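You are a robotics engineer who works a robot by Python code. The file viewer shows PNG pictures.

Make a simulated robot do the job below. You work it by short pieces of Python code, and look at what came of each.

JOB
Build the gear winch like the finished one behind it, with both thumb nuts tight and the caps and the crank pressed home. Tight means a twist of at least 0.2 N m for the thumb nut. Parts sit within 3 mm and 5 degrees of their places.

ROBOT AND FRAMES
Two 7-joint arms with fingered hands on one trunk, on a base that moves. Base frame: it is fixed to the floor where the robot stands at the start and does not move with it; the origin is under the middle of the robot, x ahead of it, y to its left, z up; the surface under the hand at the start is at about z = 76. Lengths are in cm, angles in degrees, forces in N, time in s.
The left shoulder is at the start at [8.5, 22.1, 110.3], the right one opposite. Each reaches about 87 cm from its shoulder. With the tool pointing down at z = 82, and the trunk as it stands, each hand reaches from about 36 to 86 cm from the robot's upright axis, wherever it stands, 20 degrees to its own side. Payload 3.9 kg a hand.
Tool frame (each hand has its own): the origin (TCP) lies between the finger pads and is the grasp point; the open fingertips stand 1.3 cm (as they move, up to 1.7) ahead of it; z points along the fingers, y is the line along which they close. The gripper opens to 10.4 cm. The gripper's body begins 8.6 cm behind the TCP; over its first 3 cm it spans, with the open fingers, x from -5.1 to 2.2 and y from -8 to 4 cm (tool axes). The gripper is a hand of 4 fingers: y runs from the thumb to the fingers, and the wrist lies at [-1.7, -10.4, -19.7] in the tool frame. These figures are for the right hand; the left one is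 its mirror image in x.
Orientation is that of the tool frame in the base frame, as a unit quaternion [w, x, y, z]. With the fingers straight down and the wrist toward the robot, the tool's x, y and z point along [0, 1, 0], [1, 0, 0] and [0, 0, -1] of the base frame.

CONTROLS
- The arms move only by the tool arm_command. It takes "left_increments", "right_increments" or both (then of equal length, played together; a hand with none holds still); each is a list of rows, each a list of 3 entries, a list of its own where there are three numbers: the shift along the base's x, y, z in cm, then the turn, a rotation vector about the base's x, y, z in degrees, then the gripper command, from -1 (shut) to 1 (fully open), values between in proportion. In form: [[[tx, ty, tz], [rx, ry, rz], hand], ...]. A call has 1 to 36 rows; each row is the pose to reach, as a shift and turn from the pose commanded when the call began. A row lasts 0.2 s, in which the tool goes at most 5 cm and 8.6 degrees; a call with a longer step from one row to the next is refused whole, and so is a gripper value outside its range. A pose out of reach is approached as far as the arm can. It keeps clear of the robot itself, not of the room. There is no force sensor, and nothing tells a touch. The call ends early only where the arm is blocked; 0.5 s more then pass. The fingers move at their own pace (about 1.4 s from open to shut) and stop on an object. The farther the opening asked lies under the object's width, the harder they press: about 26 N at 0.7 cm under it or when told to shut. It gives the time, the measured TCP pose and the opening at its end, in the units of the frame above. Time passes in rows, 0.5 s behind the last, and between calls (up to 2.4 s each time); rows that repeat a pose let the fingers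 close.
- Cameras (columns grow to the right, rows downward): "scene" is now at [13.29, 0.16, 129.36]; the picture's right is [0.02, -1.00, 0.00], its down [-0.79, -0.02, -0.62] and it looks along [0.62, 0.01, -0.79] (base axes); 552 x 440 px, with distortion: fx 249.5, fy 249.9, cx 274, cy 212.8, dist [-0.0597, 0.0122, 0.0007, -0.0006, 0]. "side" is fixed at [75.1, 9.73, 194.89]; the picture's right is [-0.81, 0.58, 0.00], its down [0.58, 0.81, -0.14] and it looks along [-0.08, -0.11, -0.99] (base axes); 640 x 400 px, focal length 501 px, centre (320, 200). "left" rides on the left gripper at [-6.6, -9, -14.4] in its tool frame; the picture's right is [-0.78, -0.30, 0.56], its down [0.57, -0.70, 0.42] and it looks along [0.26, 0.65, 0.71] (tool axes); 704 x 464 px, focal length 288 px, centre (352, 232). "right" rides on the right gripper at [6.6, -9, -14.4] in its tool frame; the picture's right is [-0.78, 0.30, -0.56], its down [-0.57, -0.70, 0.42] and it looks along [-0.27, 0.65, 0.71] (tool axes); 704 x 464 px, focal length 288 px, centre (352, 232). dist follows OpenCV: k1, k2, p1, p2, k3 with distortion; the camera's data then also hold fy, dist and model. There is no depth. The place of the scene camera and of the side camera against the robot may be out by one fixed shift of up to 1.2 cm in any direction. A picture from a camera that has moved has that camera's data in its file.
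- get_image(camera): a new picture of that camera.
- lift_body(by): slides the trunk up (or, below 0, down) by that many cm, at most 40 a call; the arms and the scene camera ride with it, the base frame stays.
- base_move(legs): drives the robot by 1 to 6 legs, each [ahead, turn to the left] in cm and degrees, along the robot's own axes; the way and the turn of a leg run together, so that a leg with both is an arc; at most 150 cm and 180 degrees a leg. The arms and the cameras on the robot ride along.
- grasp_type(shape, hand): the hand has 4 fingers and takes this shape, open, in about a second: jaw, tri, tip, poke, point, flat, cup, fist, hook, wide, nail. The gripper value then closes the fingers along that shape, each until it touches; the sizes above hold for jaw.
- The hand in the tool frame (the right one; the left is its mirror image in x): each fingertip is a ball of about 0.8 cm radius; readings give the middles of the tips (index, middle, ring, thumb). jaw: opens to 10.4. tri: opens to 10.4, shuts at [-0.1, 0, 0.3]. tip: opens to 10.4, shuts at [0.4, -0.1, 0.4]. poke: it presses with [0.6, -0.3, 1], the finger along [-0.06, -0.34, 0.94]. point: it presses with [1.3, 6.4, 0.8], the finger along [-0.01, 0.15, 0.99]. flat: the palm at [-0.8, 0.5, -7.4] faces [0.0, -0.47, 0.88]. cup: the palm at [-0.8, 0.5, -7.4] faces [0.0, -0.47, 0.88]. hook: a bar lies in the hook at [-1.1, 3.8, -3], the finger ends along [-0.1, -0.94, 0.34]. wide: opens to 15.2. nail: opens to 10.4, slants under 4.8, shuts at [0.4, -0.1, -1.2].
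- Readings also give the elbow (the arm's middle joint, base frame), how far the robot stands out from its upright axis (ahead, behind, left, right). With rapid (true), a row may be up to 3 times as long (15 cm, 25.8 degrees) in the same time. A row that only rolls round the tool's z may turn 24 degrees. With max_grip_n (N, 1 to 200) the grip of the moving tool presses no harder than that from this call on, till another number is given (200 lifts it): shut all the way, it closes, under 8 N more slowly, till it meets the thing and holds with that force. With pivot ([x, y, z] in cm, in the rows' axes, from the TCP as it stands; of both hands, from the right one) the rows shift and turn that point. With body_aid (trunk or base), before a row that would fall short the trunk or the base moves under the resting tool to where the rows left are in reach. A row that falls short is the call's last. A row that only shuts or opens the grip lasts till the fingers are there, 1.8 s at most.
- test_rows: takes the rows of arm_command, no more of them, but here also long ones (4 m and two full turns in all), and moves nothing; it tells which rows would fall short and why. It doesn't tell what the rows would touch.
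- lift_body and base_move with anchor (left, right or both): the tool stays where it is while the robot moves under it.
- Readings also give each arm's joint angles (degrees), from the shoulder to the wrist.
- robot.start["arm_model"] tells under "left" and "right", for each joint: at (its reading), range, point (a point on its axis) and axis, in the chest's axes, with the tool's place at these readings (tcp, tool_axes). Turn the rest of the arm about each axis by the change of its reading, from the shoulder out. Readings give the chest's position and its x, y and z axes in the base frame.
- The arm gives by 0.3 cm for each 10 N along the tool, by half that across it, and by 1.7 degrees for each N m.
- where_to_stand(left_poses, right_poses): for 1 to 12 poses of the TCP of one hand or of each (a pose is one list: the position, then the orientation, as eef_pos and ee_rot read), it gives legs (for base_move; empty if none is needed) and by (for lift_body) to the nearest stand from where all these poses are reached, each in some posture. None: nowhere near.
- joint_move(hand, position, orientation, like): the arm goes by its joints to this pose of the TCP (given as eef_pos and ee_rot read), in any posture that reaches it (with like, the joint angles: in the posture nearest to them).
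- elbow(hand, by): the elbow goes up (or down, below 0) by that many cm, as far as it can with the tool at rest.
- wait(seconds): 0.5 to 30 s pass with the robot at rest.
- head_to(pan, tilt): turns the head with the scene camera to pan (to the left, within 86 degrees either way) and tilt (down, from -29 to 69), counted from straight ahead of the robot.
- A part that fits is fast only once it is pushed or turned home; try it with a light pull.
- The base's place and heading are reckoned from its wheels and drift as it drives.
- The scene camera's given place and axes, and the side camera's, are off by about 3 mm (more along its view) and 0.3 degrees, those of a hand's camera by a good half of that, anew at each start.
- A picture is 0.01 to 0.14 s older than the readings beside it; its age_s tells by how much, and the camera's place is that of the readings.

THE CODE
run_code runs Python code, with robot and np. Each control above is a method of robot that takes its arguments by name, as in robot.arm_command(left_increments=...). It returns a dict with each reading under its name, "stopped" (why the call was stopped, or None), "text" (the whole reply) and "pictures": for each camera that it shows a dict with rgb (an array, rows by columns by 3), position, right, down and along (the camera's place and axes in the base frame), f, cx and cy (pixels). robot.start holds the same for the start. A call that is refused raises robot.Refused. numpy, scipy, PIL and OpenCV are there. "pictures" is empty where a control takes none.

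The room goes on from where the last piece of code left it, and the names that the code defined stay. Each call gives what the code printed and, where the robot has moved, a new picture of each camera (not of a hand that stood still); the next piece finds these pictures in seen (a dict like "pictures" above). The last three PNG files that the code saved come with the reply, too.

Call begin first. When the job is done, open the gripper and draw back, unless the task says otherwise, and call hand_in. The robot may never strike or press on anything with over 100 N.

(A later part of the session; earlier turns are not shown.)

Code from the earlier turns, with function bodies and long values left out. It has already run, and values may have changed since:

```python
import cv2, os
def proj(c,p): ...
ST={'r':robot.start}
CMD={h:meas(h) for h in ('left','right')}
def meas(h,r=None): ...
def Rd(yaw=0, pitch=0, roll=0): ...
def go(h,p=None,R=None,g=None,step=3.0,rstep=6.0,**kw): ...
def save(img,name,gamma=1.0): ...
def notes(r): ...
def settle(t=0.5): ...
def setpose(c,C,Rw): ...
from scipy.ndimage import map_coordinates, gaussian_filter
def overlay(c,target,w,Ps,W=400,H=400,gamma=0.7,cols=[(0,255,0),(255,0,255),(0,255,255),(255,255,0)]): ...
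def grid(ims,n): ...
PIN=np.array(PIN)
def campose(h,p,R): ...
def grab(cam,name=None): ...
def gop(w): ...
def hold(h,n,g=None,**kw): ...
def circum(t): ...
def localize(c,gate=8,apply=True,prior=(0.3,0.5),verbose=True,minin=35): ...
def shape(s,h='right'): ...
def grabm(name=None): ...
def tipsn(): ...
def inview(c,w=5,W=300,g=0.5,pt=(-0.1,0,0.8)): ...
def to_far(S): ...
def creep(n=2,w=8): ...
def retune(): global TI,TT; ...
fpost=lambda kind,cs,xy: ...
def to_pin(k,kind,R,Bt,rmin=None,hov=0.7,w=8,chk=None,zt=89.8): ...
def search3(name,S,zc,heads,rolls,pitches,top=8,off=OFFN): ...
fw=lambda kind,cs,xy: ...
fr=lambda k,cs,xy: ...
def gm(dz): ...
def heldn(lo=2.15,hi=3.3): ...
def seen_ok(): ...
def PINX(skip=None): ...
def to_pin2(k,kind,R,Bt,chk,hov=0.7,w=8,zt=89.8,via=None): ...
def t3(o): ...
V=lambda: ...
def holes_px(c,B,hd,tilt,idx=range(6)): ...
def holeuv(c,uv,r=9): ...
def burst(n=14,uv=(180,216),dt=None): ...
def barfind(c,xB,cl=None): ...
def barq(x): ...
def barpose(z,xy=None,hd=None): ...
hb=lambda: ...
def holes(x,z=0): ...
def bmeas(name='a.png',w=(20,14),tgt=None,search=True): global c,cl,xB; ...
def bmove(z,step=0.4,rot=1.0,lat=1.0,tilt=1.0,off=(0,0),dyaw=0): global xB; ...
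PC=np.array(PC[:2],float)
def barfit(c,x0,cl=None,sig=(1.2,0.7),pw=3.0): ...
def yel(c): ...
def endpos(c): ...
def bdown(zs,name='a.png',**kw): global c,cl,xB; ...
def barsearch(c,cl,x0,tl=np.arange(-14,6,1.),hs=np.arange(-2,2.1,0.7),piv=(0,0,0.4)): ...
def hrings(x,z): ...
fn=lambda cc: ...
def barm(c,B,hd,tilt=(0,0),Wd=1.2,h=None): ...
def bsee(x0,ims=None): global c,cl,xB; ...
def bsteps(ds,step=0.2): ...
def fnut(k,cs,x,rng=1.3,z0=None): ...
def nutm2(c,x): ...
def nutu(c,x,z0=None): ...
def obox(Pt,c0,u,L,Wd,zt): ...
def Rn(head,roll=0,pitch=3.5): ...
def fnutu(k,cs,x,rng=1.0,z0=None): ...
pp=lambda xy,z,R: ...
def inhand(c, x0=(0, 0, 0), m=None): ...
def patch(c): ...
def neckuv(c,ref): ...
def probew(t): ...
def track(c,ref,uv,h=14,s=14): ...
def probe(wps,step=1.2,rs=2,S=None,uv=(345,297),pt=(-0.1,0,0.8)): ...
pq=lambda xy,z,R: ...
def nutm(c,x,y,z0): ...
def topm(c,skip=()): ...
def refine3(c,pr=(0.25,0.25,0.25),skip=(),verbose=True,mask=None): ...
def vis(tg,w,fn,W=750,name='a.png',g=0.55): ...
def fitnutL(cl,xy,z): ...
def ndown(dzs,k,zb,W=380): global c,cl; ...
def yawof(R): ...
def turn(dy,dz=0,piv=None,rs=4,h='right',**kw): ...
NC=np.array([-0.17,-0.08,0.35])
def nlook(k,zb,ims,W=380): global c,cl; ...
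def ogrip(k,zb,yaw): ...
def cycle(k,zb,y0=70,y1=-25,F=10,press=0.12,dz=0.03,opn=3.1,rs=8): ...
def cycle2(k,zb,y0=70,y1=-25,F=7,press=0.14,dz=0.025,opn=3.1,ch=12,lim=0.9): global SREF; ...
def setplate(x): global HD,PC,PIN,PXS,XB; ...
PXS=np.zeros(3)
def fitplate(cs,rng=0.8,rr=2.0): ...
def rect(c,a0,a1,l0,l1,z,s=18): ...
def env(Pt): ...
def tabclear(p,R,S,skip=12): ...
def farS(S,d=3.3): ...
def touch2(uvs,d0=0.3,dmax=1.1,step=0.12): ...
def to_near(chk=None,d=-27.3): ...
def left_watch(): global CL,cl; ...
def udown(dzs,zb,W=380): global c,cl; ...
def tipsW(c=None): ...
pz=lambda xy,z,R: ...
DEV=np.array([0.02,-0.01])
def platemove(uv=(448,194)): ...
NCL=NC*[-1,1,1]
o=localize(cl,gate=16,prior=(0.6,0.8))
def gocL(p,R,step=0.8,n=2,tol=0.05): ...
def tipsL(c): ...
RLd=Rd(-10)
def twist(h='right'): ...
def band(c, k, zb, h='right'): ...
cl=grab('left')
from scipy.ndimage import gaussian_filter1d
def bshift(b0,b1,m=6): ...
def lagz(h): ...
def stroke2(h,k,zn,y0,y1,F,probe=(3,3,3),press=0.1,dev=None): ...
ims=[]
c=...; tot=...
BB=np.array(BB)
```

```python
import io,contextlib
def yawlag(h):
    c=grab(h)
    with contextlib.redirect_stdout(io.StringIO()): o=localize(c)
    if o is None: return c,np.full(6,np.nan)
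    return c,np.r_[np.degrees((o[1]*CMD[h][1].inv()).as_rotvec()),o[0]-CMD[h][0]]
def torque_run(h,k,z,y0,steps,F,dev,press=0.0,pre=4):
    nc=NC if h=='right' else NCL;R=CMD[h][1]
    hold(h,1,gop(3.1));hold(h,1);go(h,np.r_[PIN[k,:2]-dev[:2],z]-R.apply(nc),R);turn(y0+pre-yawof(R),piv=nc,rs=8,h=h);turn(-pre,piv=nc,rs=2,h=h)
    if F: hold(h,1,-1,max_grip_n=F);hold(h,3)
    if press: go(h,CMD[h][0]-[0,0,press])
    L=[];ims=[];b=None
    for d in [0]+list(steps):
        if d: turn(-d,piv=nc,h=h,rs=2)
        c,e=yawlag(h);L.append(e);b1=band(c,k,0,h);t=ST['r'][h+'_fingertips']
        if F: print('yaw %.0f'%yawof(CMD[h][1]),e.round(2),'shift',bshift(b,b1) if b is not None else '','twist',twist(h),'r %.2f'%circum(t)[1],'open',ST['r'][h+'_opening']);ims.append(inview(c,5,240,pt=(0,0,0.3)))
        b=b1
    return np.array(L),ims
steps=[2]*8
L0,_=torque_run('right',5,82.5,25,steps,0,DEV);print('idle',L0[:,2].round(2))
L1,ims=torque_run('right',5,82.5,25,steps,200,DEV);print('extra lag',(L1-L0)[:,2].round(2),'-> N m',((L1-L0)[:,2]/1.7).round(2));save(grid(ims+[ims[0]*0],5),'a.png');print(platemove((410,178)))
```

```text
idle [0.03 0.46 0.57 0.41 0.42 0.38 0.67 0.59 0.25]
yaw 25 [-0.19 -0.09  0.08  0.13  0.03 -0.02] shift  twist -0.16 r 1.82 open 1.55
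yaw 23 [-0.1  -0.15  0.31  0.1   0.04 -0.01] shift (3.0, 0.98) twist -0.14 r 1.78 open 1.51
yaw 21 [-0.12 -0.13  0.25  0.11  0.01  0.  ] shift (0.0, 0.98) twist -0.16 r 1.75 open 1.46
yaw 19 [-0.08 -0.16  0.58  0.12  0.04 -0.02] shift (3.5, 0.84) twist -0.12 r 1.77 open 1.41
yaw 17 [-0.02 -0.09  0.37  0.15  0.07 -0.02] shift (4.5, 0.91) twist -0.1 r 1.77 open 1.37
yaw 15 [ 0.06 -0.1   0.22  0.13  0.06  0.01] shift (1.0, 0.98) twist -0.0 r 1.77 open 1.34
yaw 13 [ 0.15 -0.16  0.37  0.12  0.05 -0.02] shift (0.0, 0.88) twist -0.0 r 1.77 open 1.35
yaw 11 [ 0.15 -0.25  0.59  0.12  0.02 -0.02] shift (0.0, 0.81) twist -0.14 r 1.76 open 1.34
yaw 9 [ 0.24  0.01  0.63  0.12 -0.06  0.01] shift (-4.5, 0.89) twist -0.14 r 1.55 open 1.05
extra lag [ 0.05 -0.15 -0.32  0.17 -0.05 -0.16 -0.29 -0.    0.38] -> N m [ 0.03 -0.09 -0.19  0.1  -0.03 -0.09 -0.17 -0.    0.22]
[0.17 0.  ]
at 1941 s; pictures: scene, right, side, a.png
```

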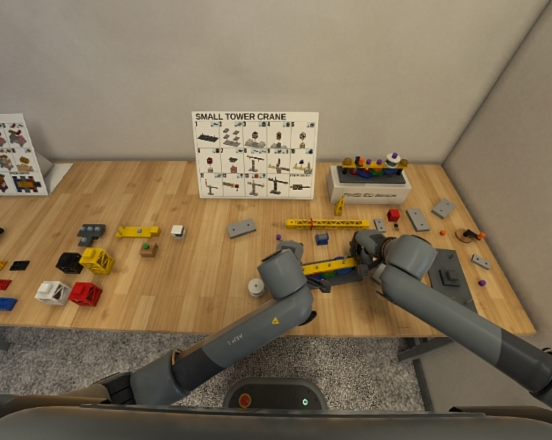

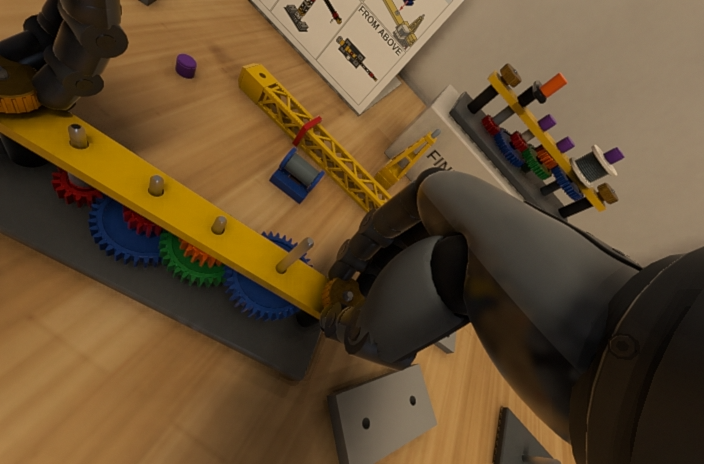

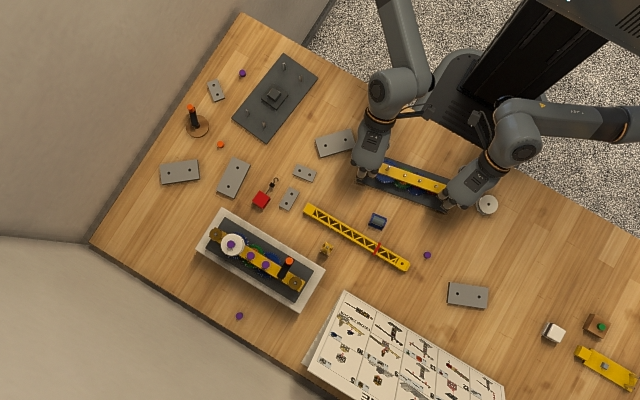

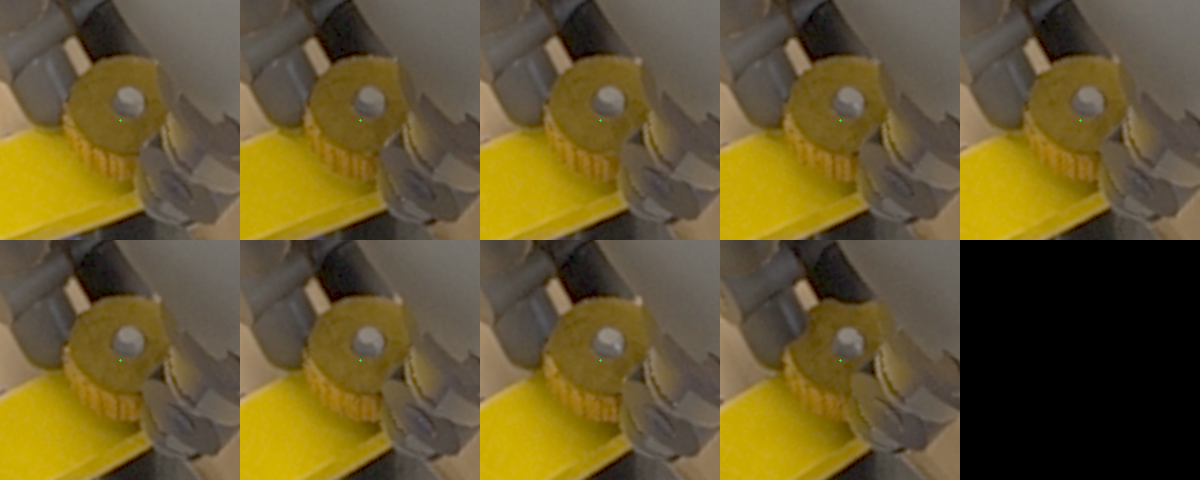

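```python
def avglag(h,n=3): return np.nanmean([yawlag(h)[1] for i in range(n)],0)
settle(1);e0=avglag('right');l0=avglag('left');print(ST['r']['right_opening'],ST['r']['right_fingertips'],ST['r']['right_joint angles']);im0=inview(grab('right'),5,500,pt=(0,0,0.3))
hold('right',1,gop(3.1));hold('right',2);settle(1);e1=avglag('right');l1=avglag('left');print(ST['r']['right_joint angles'])
print('right loaded',e0.round(3),'\nreleased',e1.round(3),'\nspring',(e1-e0).round(3),'\nleft',(l1-l0).round(3))
save(grid([im0,inview(grab('right'),5,500,pt=(0,0,0.3))],2),'a.png')
```

```text
0.92 [[0.82, 1.23, 0.33], [-1.05, 1.09, 0.38], [-3.06, -0.48, -6.4], [-0.05, -1.68, 0.17]] [-1.3, 56.8, -38.6, 120.8, 13.3, -51.5, 48.5]
[-1.3, 56.8, -38.6, 120.8, 13.3, -51.5, 48.5]
right loaded [ 0.176 -0.099  0.439  0.103 -0.011  0.031] 
released [ 0.156  0.031  0.407  0.071 -0.066  0.037] 
spring [-0.02   0.129 -0.033 -0.032 -0.055  0.006] 
left [-0.001  0.065  0.021 -0.053 -0.082  0.047]
at 1945 s; pictures: scene, right, side, a.png
```

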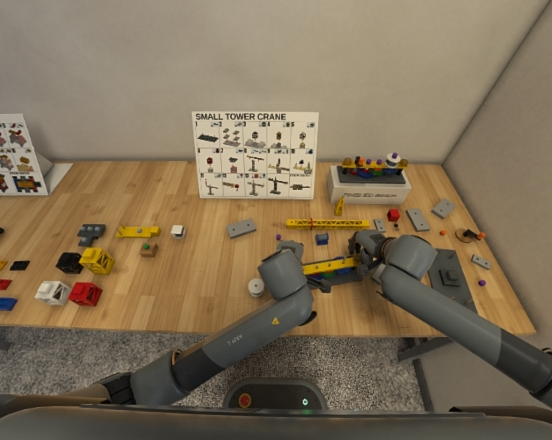

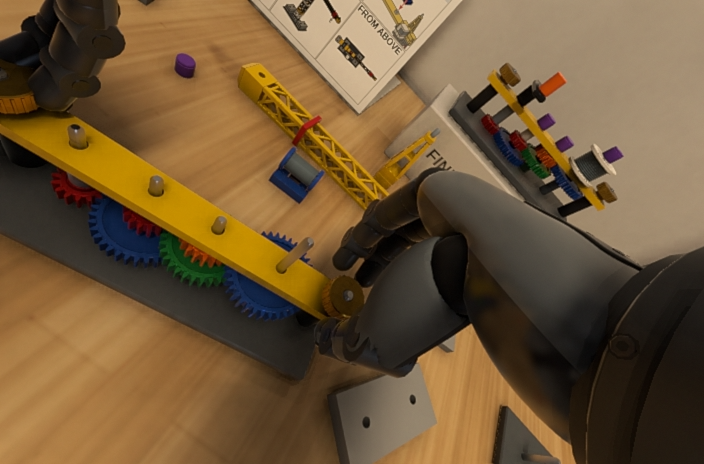

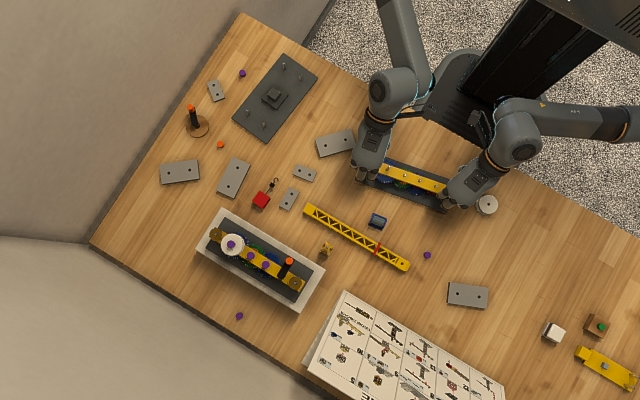

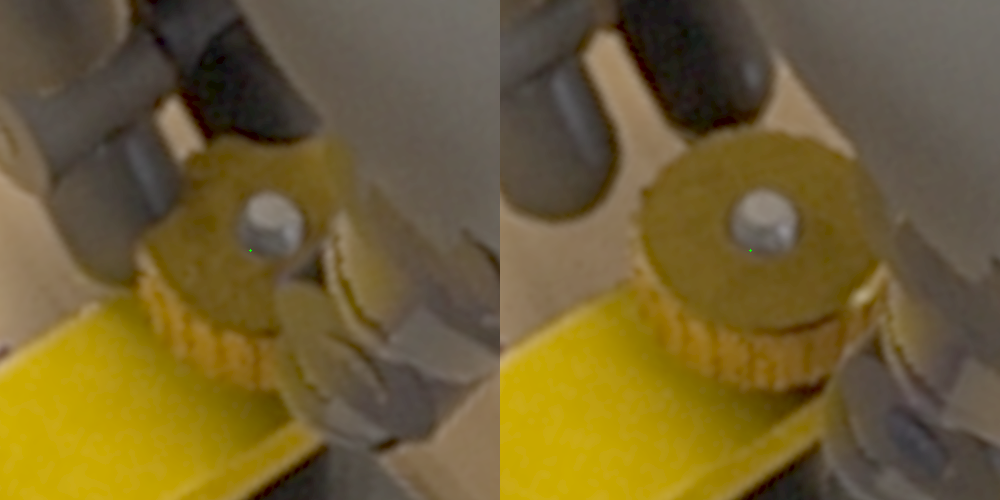

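```python
def torque_run(h,k,z,y0,steps,F,dev,press=0.0,pre=4,wait=6):
    nc=NC if h=='right' else NCL;R=CMD[h][1]
    hold(h,1,gop(3.1));hold(h,1);go(h,np.r_[PIN[k,:2]-dev[:2],z]-R.apply(nc),R);turn(y0+pre-yawof(R),piv=nc,rs=8,h=h);turn(-pre,piv=nc,rs=2,h=h)
    if F:
        hold(h,1,-1,max_grip_n=F);o=[]
        for i in range(wait): hold(h,3);o.append(ST['r'][h+'_opening'])
        print('opening',o)
    if press: go(h,CMD[h][0]-[0,0,press])
    L=[];ims=[];b=None
    for d in [0]+list(steps):
        if d: turn(-d,piv=nc,h=h,rs=3)
        c,e=yawlag(h);L.append(e);b1=band(c,k,0,h);t=ST['r'][h+'_fingertips']
        if F: print('yaw %.0f'%yawof(CMD[h][1]),e.round(2),'shift',bshift(b,b1) if b is not None else '','twist',twist(h),'r %.2f'%circum(t)[1],'open',ST['r'][h+'_opening']);ims.append(inview(c,5,300,pt=(0,0,0.3)))
        b=b1
    return np.array(L),ims
DEV=np.array([0.08,-0.02]);steps=[3]*7
L0,_=torque_run('right',5,82.5,25,steps,0,DEV);print('idle',L0[:,2].round(2))
L1,ims=torque_run('right',5,82.5,25,steps,200,DEV);print('extra lag',(L1-L0)[:,2].round(2),'-> N m',((L1-L0)[:,2]/1.7).round(2));save(grid(ims,4),'a.png');print(platemove((410,178)))
```

```text
idle [0.09 0.1  0.1  0.14 0.15 0.19 0.21 0.27]
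opening [1.52, 1.52, 1.57, 1.57, 1.49, 1.49]
yaw 25 [ 0.11 -0.17  0.04  0.04 -0.    0.  ] shift  twist -0.18 r 1.60 open 1.49
yaw 22 [ 0.32 -0.05  0.44  0.04  0.02  0.01] shift (3.5, 0.96) twist -0.14 r 1.63 open 1.48
yaw 19 [ 0.17 -0.03  0.38  0.    0.08 -0.02] shift (4.5, 0.97) twist -0.04 r 1.60 open 1.47
yaw 16 [0.36 0.04 0.44 0.02 0.11 0.02] shift (4.5, 0.8) twist 0.18 r 1.63 open 1.47
yaw 13 [ 0.02  0.03  0.46  0.04  0.1  -0.01] shift (1.5, 0.83) twist 0.13 r 1.64 open 1.45
yaw 10 [ 0.26  0.09  0.65  0.08  0.05 -0.01] shift (0.0, 0.9) twist 0.02 r 1.62 open 1.45
yaw 7 [ 0.15  0.07  0.38  0.06  0.02 -0.01] shift (1.5, 0.94) twist 0.02 r 1.62 open 1.44
yaw 4 [ 0.18  0.1   0.66  0.07  0.02 -0.  ] shift (0.0, 0.95) twist -0.08 r 1.62 open 1.46
extra lag [-0.05  0.34  0.28  0.29  0.31  0.46  0.17  0.39] -> N m [-0.03  0.2   0.16  0.17  0.18  0.27  0.1   0.23]
[0.17 0.  ]
at 1967 s; pictures: scene, right, side, a.png
```

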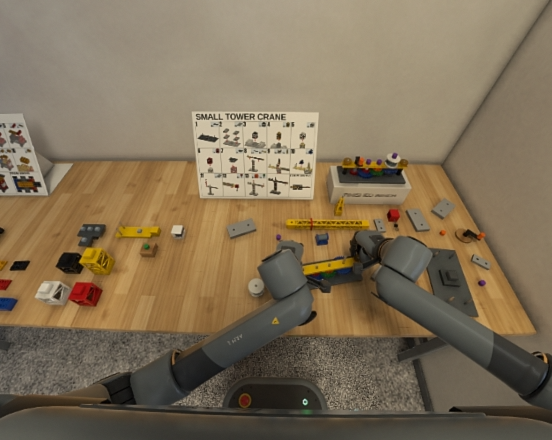

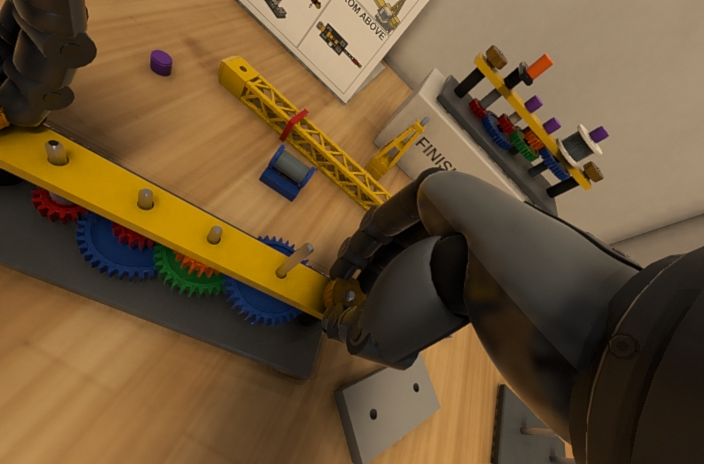

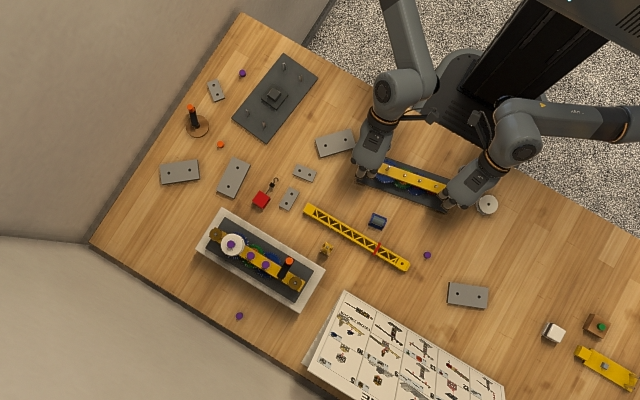

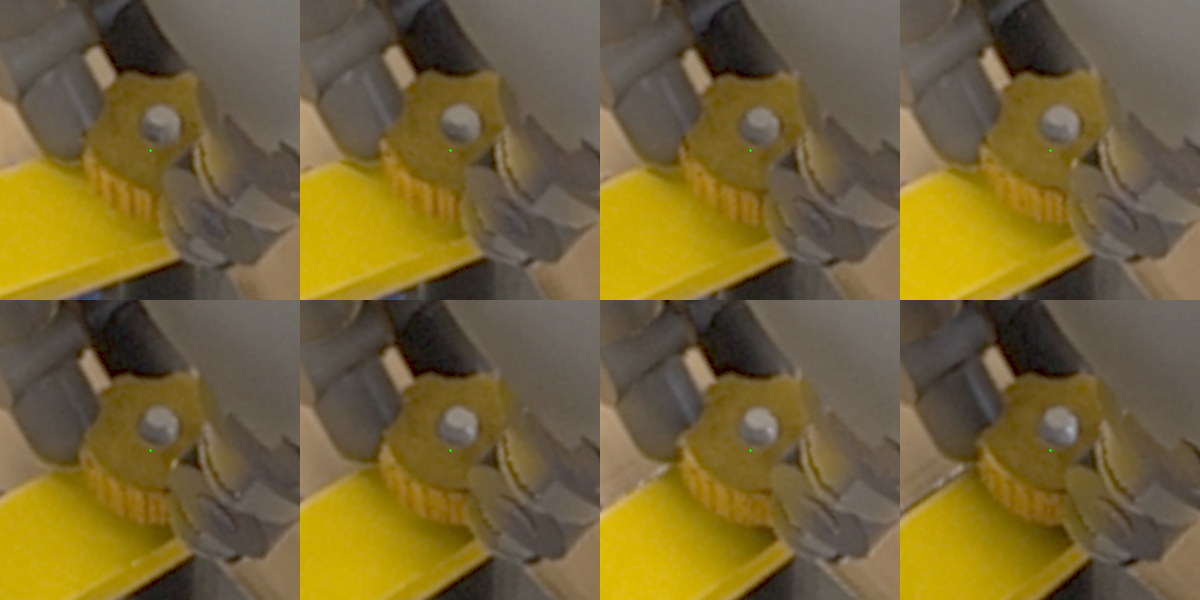

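```python
def more(h,steps):
    nc=NC if h=='right' else NCL;c=grab(h);b=band(c,0,0,h);ims=[]
    for d in steps:
        turn(-d,piv=nc,h=h,rs=3);c,e=yawlag(h);b1=band(c,0,0,h);t=ST['r'][h+'_fingertips']
        print('yaw %.0f'%yawof(CMD[h][1]),e.round(2),'shift',bshift(b,b1),'twist',twist(h),'r %.2f'%circum(t)[1],'open',ST['r'][h+'_opening']);ims.append(inview(c,5,300,pt=(0,0,0.3)));b=b1
    return ims
ims=more('right',[3]*5)
L1,im2=torque_run('right',5,82.5,25,[3]*11,200,DEV,wait=3);print('extra lag',(L1[:8]-L0)[:,2].round(2));print(platemove((410,178)))
save(grid(ims+im2[::2]+[ims[0]*0],6),'a.png')
```

```text
yaw 1 [-0.03  0.03  0.64  0.07 -0.   -0.  ] shift (-2.0, 0.92) twist -0.08 r 1.62 open 1.46
yaw -2 [-0.02  0.1   0.63  0.09  0.    0.03] shift (0.0, 0.97) twist -0.08 r 1.62 open 1.46
yaw -5 [ 0.04  0.08  0.65  0.1  -0.02  0.04] shift (0.0, 0.96) twist -0.26 r 1.59 open 1.46
yaw -8 [ 0.09  0.1   0.95  0.1  -0.01  0.05] shift (-0.5, 0.97) twist -0.26 r 1.59 open 1.46
yaw -11 [0.17 0.1  0.97 0.1  0.   0.05] shift (1.0, 0.97) twist -0.26 r 1.59 open 1.46
opening [1.3, 1.22, 0.92]
yaw 25 [-0.15 -0.2   0.13  0.19 -0.    0.1 ] shift  twist -0.17 r 1.47 open 0.92
yaw 22 [-0.01 -0.31  0.19  0.18  0.03  0.07] shift (4.0, 0.98) twist -0.06 r 1.48 open 0.87
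yaw 19 [-0.04 -0.1   0.38  0.16 -0.02  0.09] shift (0.5, 0.98) twist 0.0 r 1.41 open 0.86
yaw 16 [ 0.03 -0.17  0.39  0.14 -0.01  0.11] shift (3.0, 0.99) twist 0.0 r 1.41 open 0.86
yaw 13 [ 0.12 -0.1   0.41  0.16  0.01  0.06] shift (3.5, 0.96) twist 0.0 r 1.41 open 0.81
yaw 10 [ 0.1  -0.17  0.82  0.13  0.01  0.07] shift (1.0, 0.95) twist 0.0 r 1.41 open 0.79
yaw 7 [ 0.2  -0.27  0.77  0.16  0.01  0.02] shift (3.0, 0.99) twist 0.0 r 1.41 open 0.78
yaw 4 [ 0.32 -0.03  0.73  0.18 -0.04  0.03] shift (-5.0, 0.88) twist -0.03 r 1.49 open 0.8
yaw 1 [-0.04 -0.09  0.73  0.19 -0.05  0.03] shift (0.5, 0.97) twist -0.03 r 1.49 open 0.8
yaw -2 [0.14 0.15 0.34 0.35 0.14 0.01] shift (1.0, 0.41) twist -1.42 r 2.74 open 0.36
yaw -5 [ 0.22  0.13  0.29  0.35 -0.07 -0.03] shift (6.0, 0.59) twist -1.25 r 1.26 open 0.0
yaw -8 [ 0.22  0.24  0.23  0.16 -0.01 -0.09] shift (-1.0, 0.04) twist -0.18 r 1.28 open 0.18
extra lag [0.04 0.09 0.28 0.24 0.26 0.63 0.56 0.46]
[ 1.  -3.5]
at 1985 s; pictures: scene, right, left, side, a.png
```

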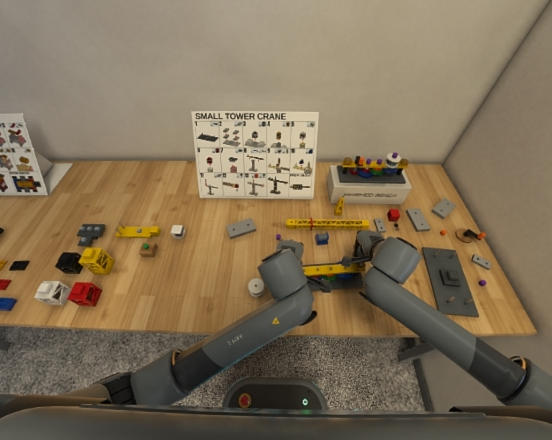

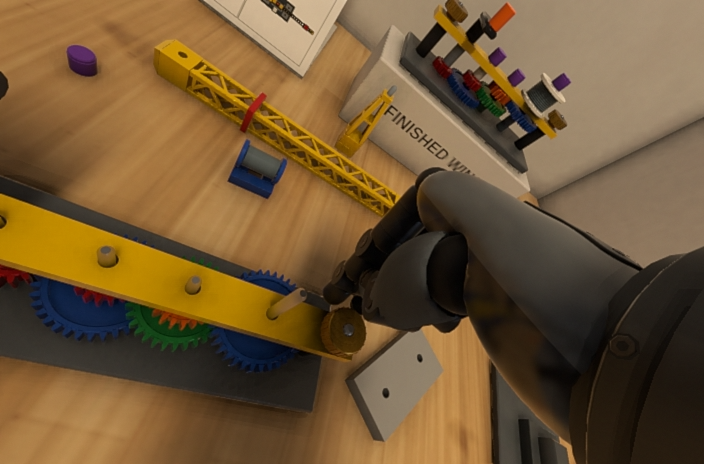

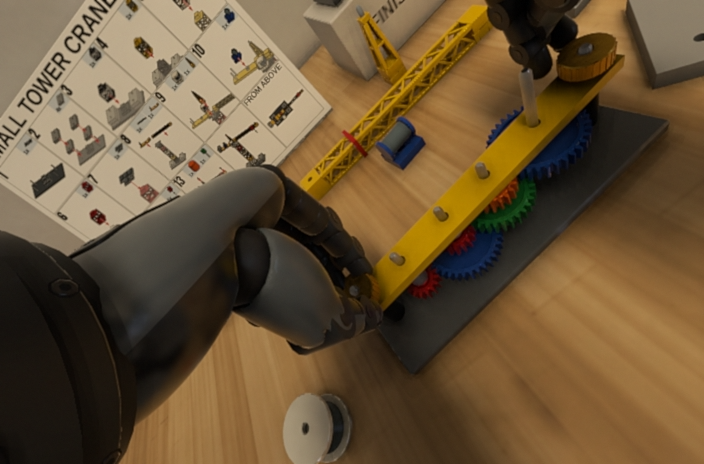

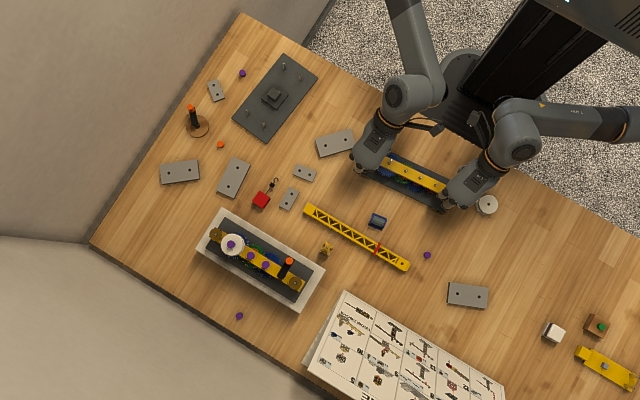

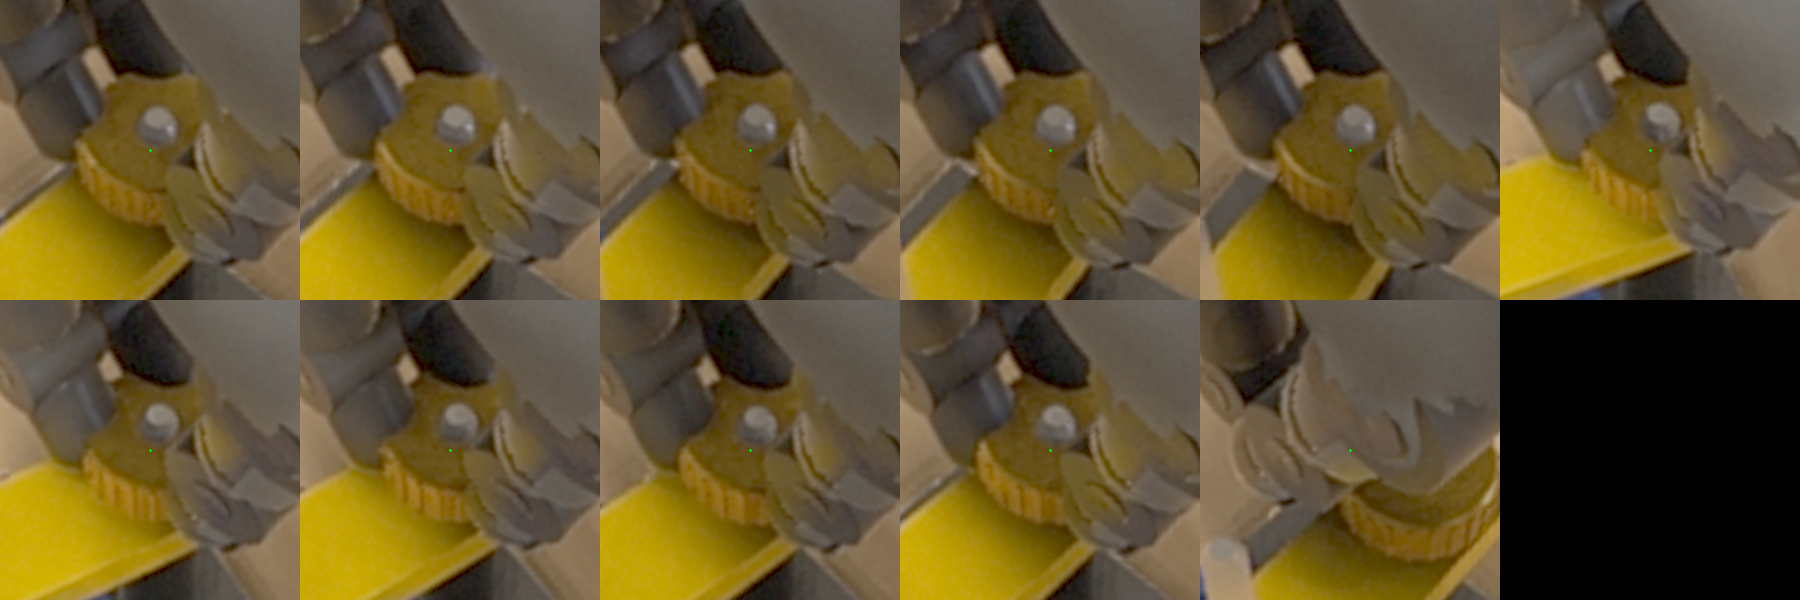

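```python
go('right',CMD['right'][0]+[0.5,-0.3,3.5],step=0.5);hold('right',1,gop(3.6));hold('right',2);print(ST['r']['right_fingertips'],ST['r']['left_fingertips'],ST['r']['left_opening'])
go('right',[47,-27,90],Rd(30),step=2);settle()
c=grab('right');localize(c);cl=grab('left');localize(cl);FREE={1,2,3,4}
setplate(PXS+[-1.0,-0.15,-6]);fitplate([c,cl],0.6,3);print(PIN)
vis(np.r_[PC,81],30,lambda cc:[topm(cc)[0],nutm(cc,*PIN[0,:2],81.72)[0],nutm(cc,*PIN[5,:2],81.72)[0]],W=800)
```

```text
[[0.62, 0.48, -0.04], [-1.12, -0.38, -0.96], [-3.0, -0.68, -5.39], [0.1, 2.77, -2.03]] [[-0.86, 1.23, 0.35], [1.05, 0.96, 0.47], [2.99, -0.5, -6.32], [-0.06, -1.55, 0.31]] 0.97
loc right inl 213 / 273 tcp dev [ 0.109 -0.045 -0.032] rot [-0.297 -0.315  0.103]
loc left inl 196 / 233 tcp dev [-0.112  0.067  0.102] rot [-0.192  0.043 -0.155]
plate [-0.925 -0.682 -6.605] score 531
[[ 43.074  -4.632  83.3  ]
 [ 43.302  -7.813  82.75 ]
 [ 43.594 -11.687  82.75 ]
 [ 43.873 -15.265  82.75 ]
 [ 44.19  -19.447  85.65 ]
 [ 44.514 -23.614  83.3  ]]
at 1998 s; pictures: scene, right, side, a.png
```

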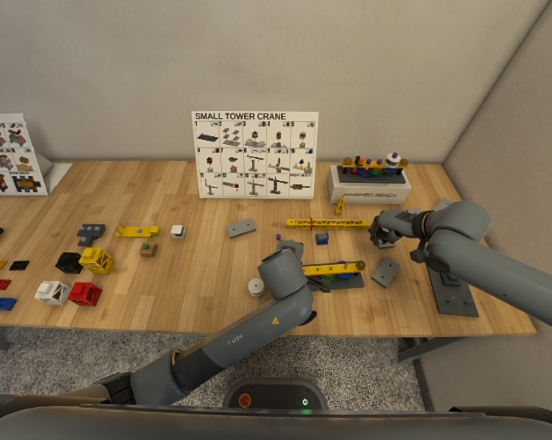

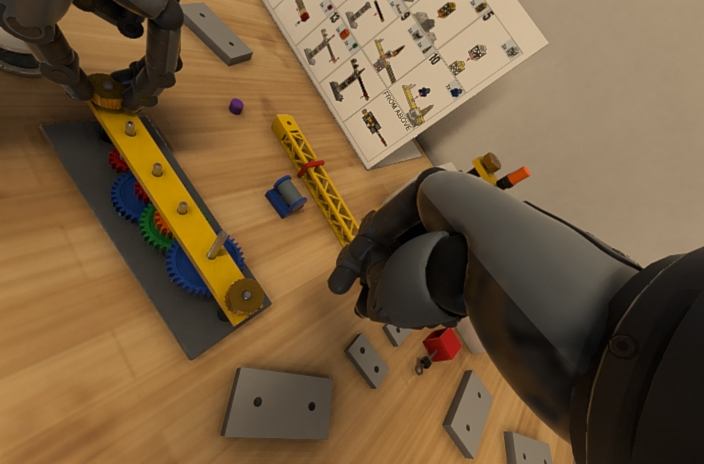

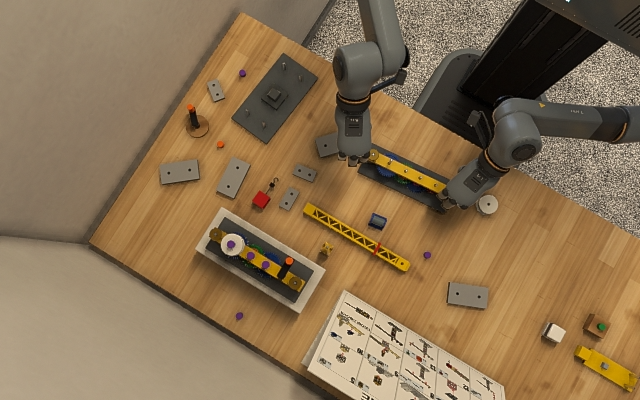

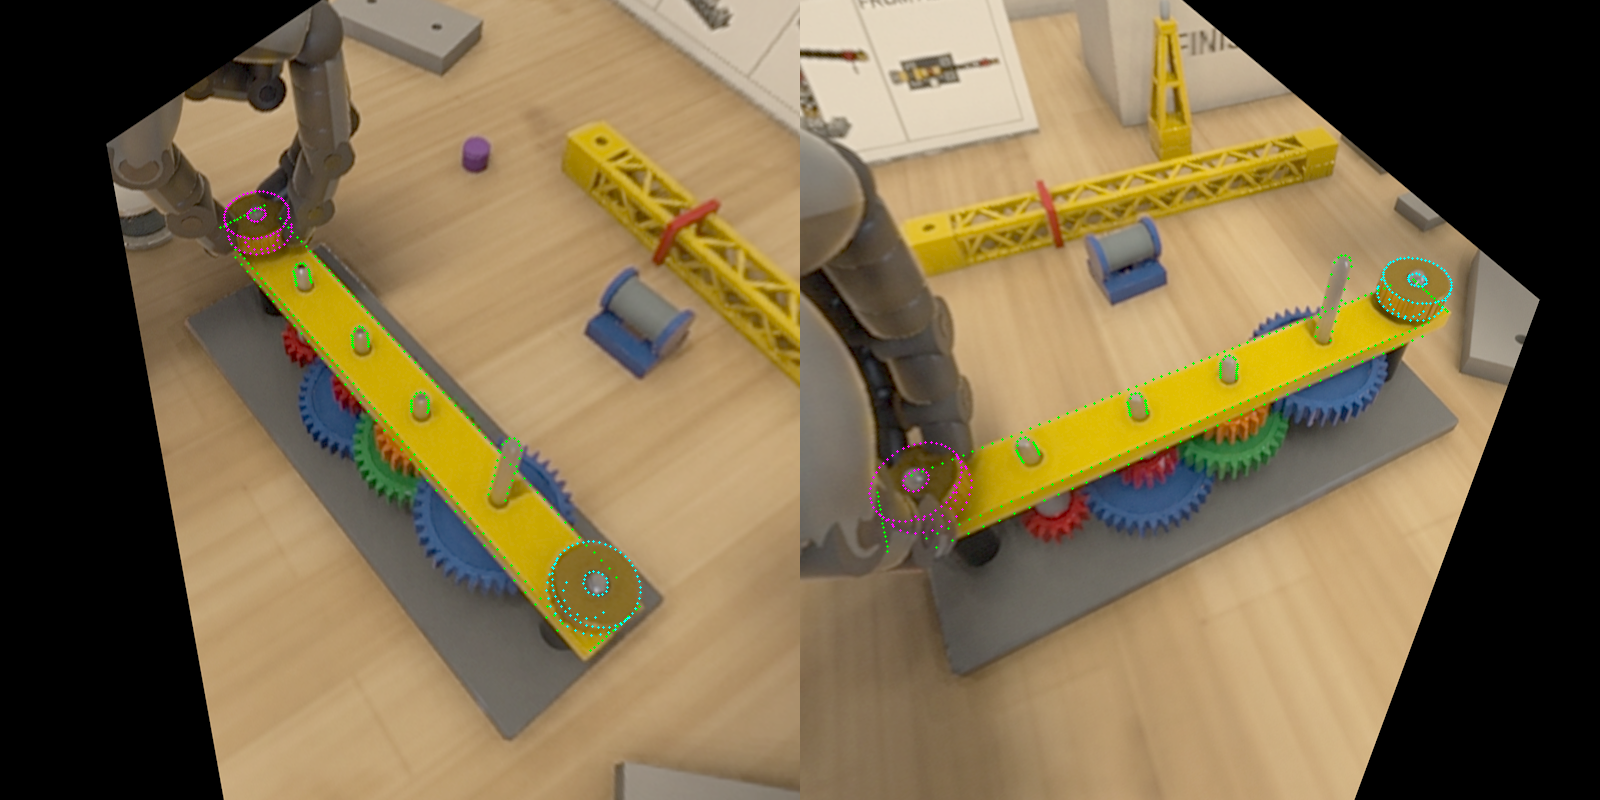

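```python
hold('left',1,gop(3.1));hold('left',1);print(ST['r']['left_fingertips'])
go('right',[48,-32,95],Rd(20),step=2)
hold('right',1,1.0);hold('right',4);print(ST['r']['right_fingertips'],ST['r']['right_opening'],notes(ST['r']))
```

```text
[[-0.85, 2.31, 0.36], [1.13, 2.27, 0.39], [3.0, -0.68, -5.39], [-0.11, -2.41, 0.33]]
[[0.81, 1.25, 0.58], [-1.09, 0.31, -0.2], [-3.0, -0.68, -5.39], [0.31, 2.76, -1.46]] 0.07 ["right joints allow a turn about the tool's z of: [90.0, -200.0]"]
at 2011 s; pictures: scene, right, left, side
```

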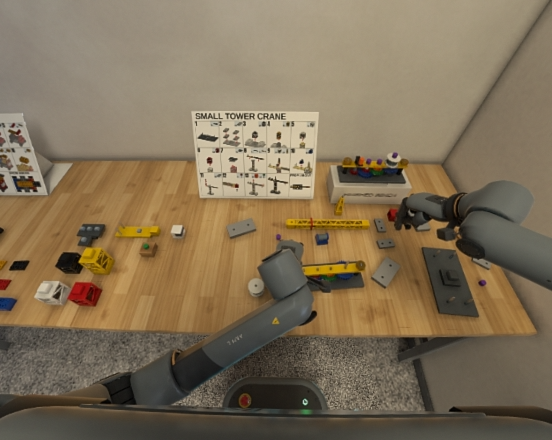

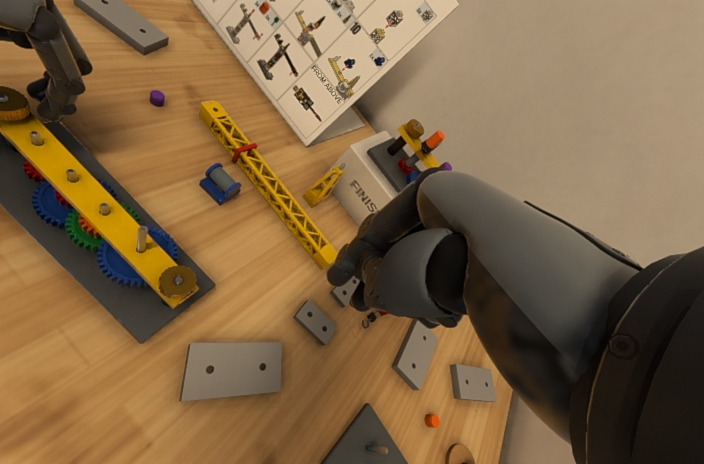

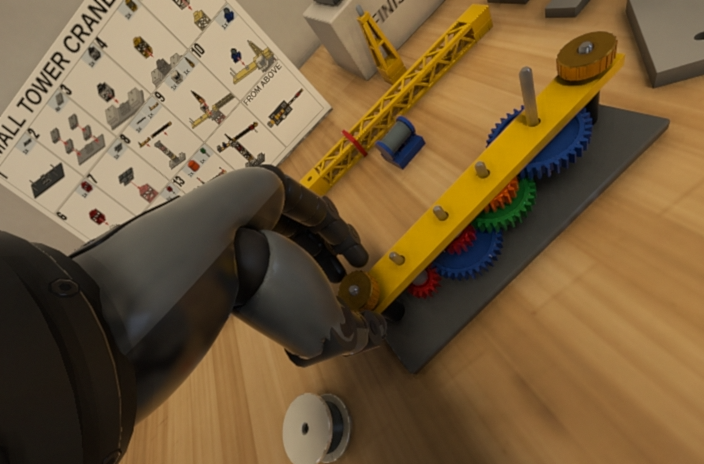

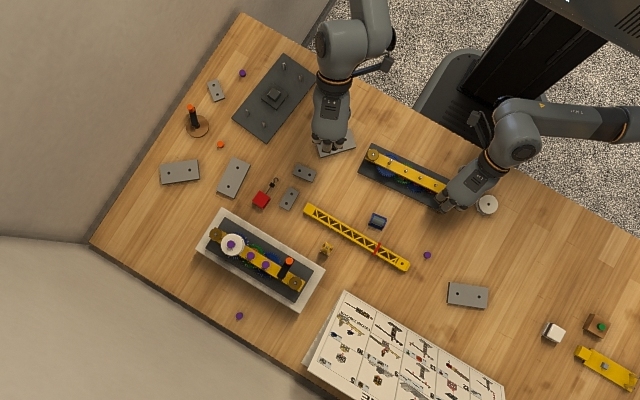

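```python
r=shape('tip');print(r['right_fingertips'],r['right_opening'],notes(r));settle(1.5);print(ST['r']['right_fingertips'],ST['r']['right_opening'])
c=grab('scene');im=overlay(c,CMD['right'][0]+[0,0,3],24,[],600,600,0.6);c=grab('right');save(grid([im,inview(c,12,600,pt=(0,1,-2))],2),'a.png')
```

```text
[[0.85, 1.66, 0.69], [-1.1, 0.09, -2.58], [-3.0, -0.68, -5.39], [0.06, 2.66, -1.36]] 0.01 []
[[0.85, 1.66, 0.69], [-1.08, 0.15, -2.64], [-3.0, -0.68, -5.39], [0.06, 2.66, -1.36]] 0.01
at 2016 s; pictures: scene, side, a.png
```

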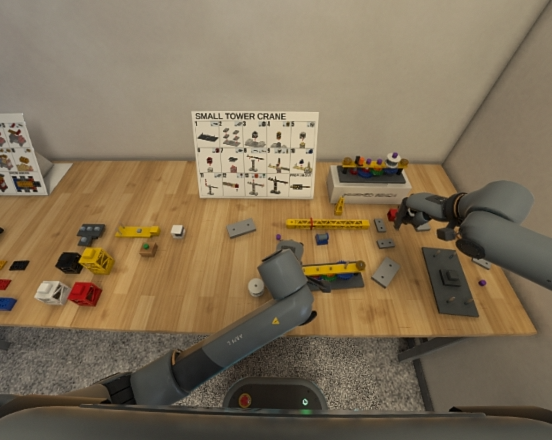

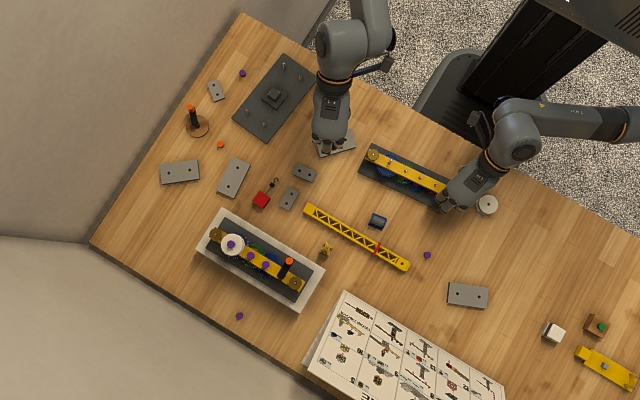

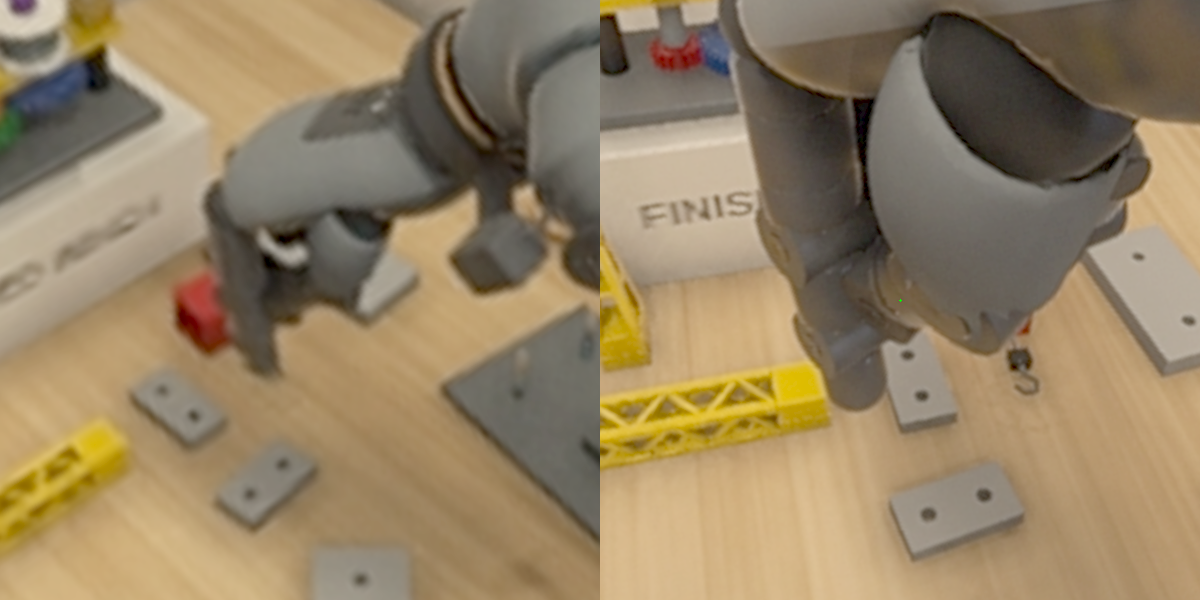

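```python
r=shape('point');print(r['right_fingertips'],r['right_opening'],notes(r));settle(1.5);print(ST['r']['right_fingertips'],ST['r']['right_opening'])
c=grab('scene');im=overlay(c,CMD['right'][0]+[0,0,3],24,[],600,600,0.6);c=grab('right');save(grid([im,inview(c,12,600,pt=(0,1,-2))],2),'a.png')
```

```text
[[0.85, 1.28, 0.37], [-1.1, -0.59, -4.05], [-2.95, -1.1, -5.46], [0.59, 3.3, -1.99]] 9.61 []
[[0.86, 1.58, 0.52], [-1.14, -0.63, -4.14], [-3.01, -1.04, -6.07], [0.57, 3.42, -2.1]] 9.61
at 2021 s; pictures: scene, right, side, a.png
```

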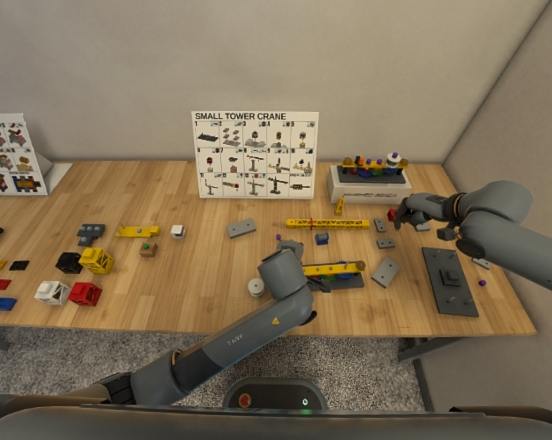

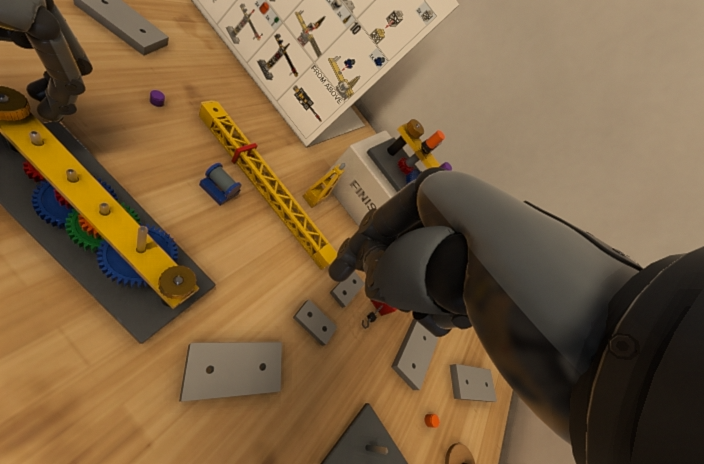

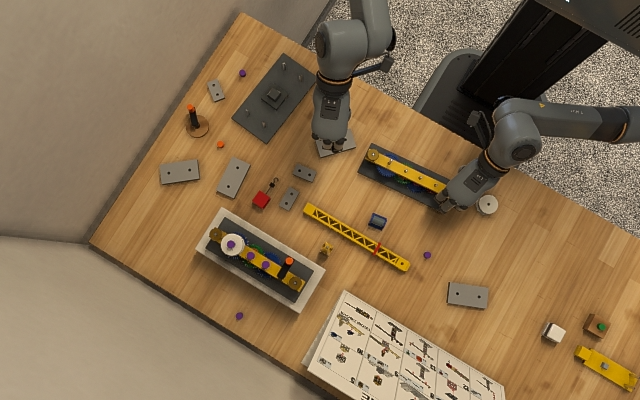

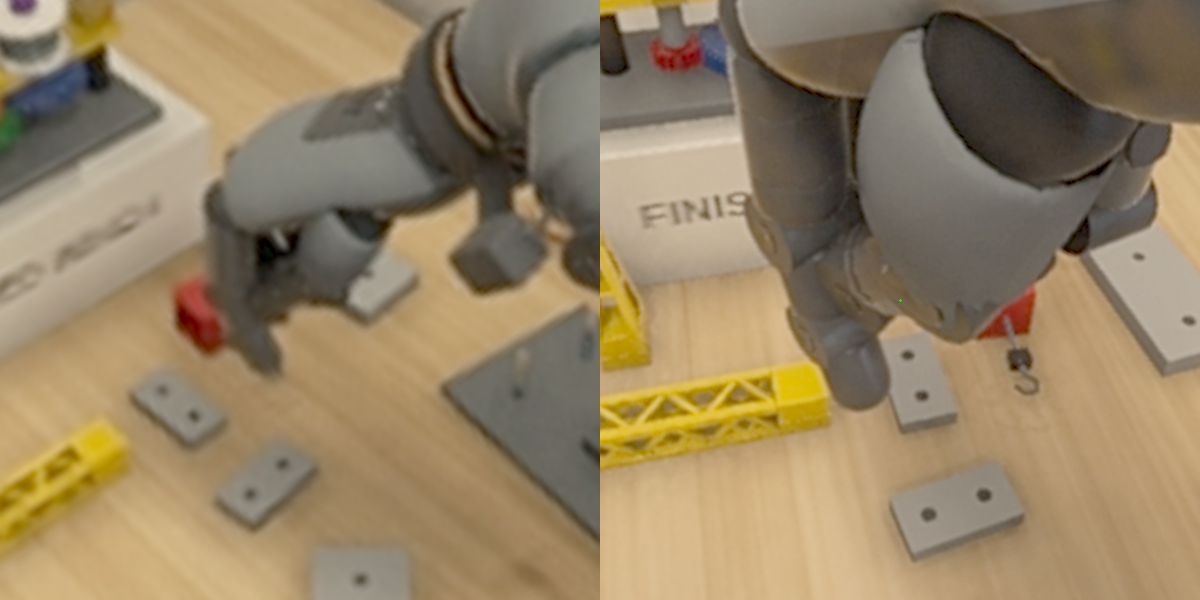

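```python
def tp(tag): print(tag,ST['r']['right_fingertips'],ST['r']['right_opening'])
for s in('fist','flat','hook','poke','wide'):
    shape(s);settle(1.0);tp(s)
    t=np.array(ST['r']['right_fingertips'])
    if s in('flat','hook','wide') and t[0,1]>4.5: print('free');break
c=grab('scene');im=overlay(c,CMD['right'][0]+[0,0,3],24,[],600,600,0.6);c=grab('right');save(grid([im,inview(c,12,600,pt=(0,1,-2))],2),'a.png')
```

```text
fist [[0.66, -0.7, -3.54], [-1.08, -0.32, -3.5], [-3.01, -0.92, -6.1], [0.53, 3.22, -2.65]] 0.02
flat [[0.77, 1.85, 0.55], [-1.12, 10.61, -1.86], [-3.86, 9.7, -2.35], [0.4, 3.98, -1.92]] 9.62
hook [[0.79, 1.11, -1.98], [-1.13, 3.8, -0.98], [-3.23, 3.22, -1.48], [0.46, 4.21, -2.14]] 3.71
poke [[0.53, -1.52, -0.39], [-1.14, -0.01, -2.1], [-3.03, -0.71, -5.49], [0.16, 1.14, -3.01]] 0.0
wide [[1.46, 8.3, -1.39], [-1.07, 8.25, -1.31], [-3.71, 8.36, -1.69], [0.02, -8.37, -1.44]] 15.14
free
at 2032 s; pictures: scene, right, side, a.png
```

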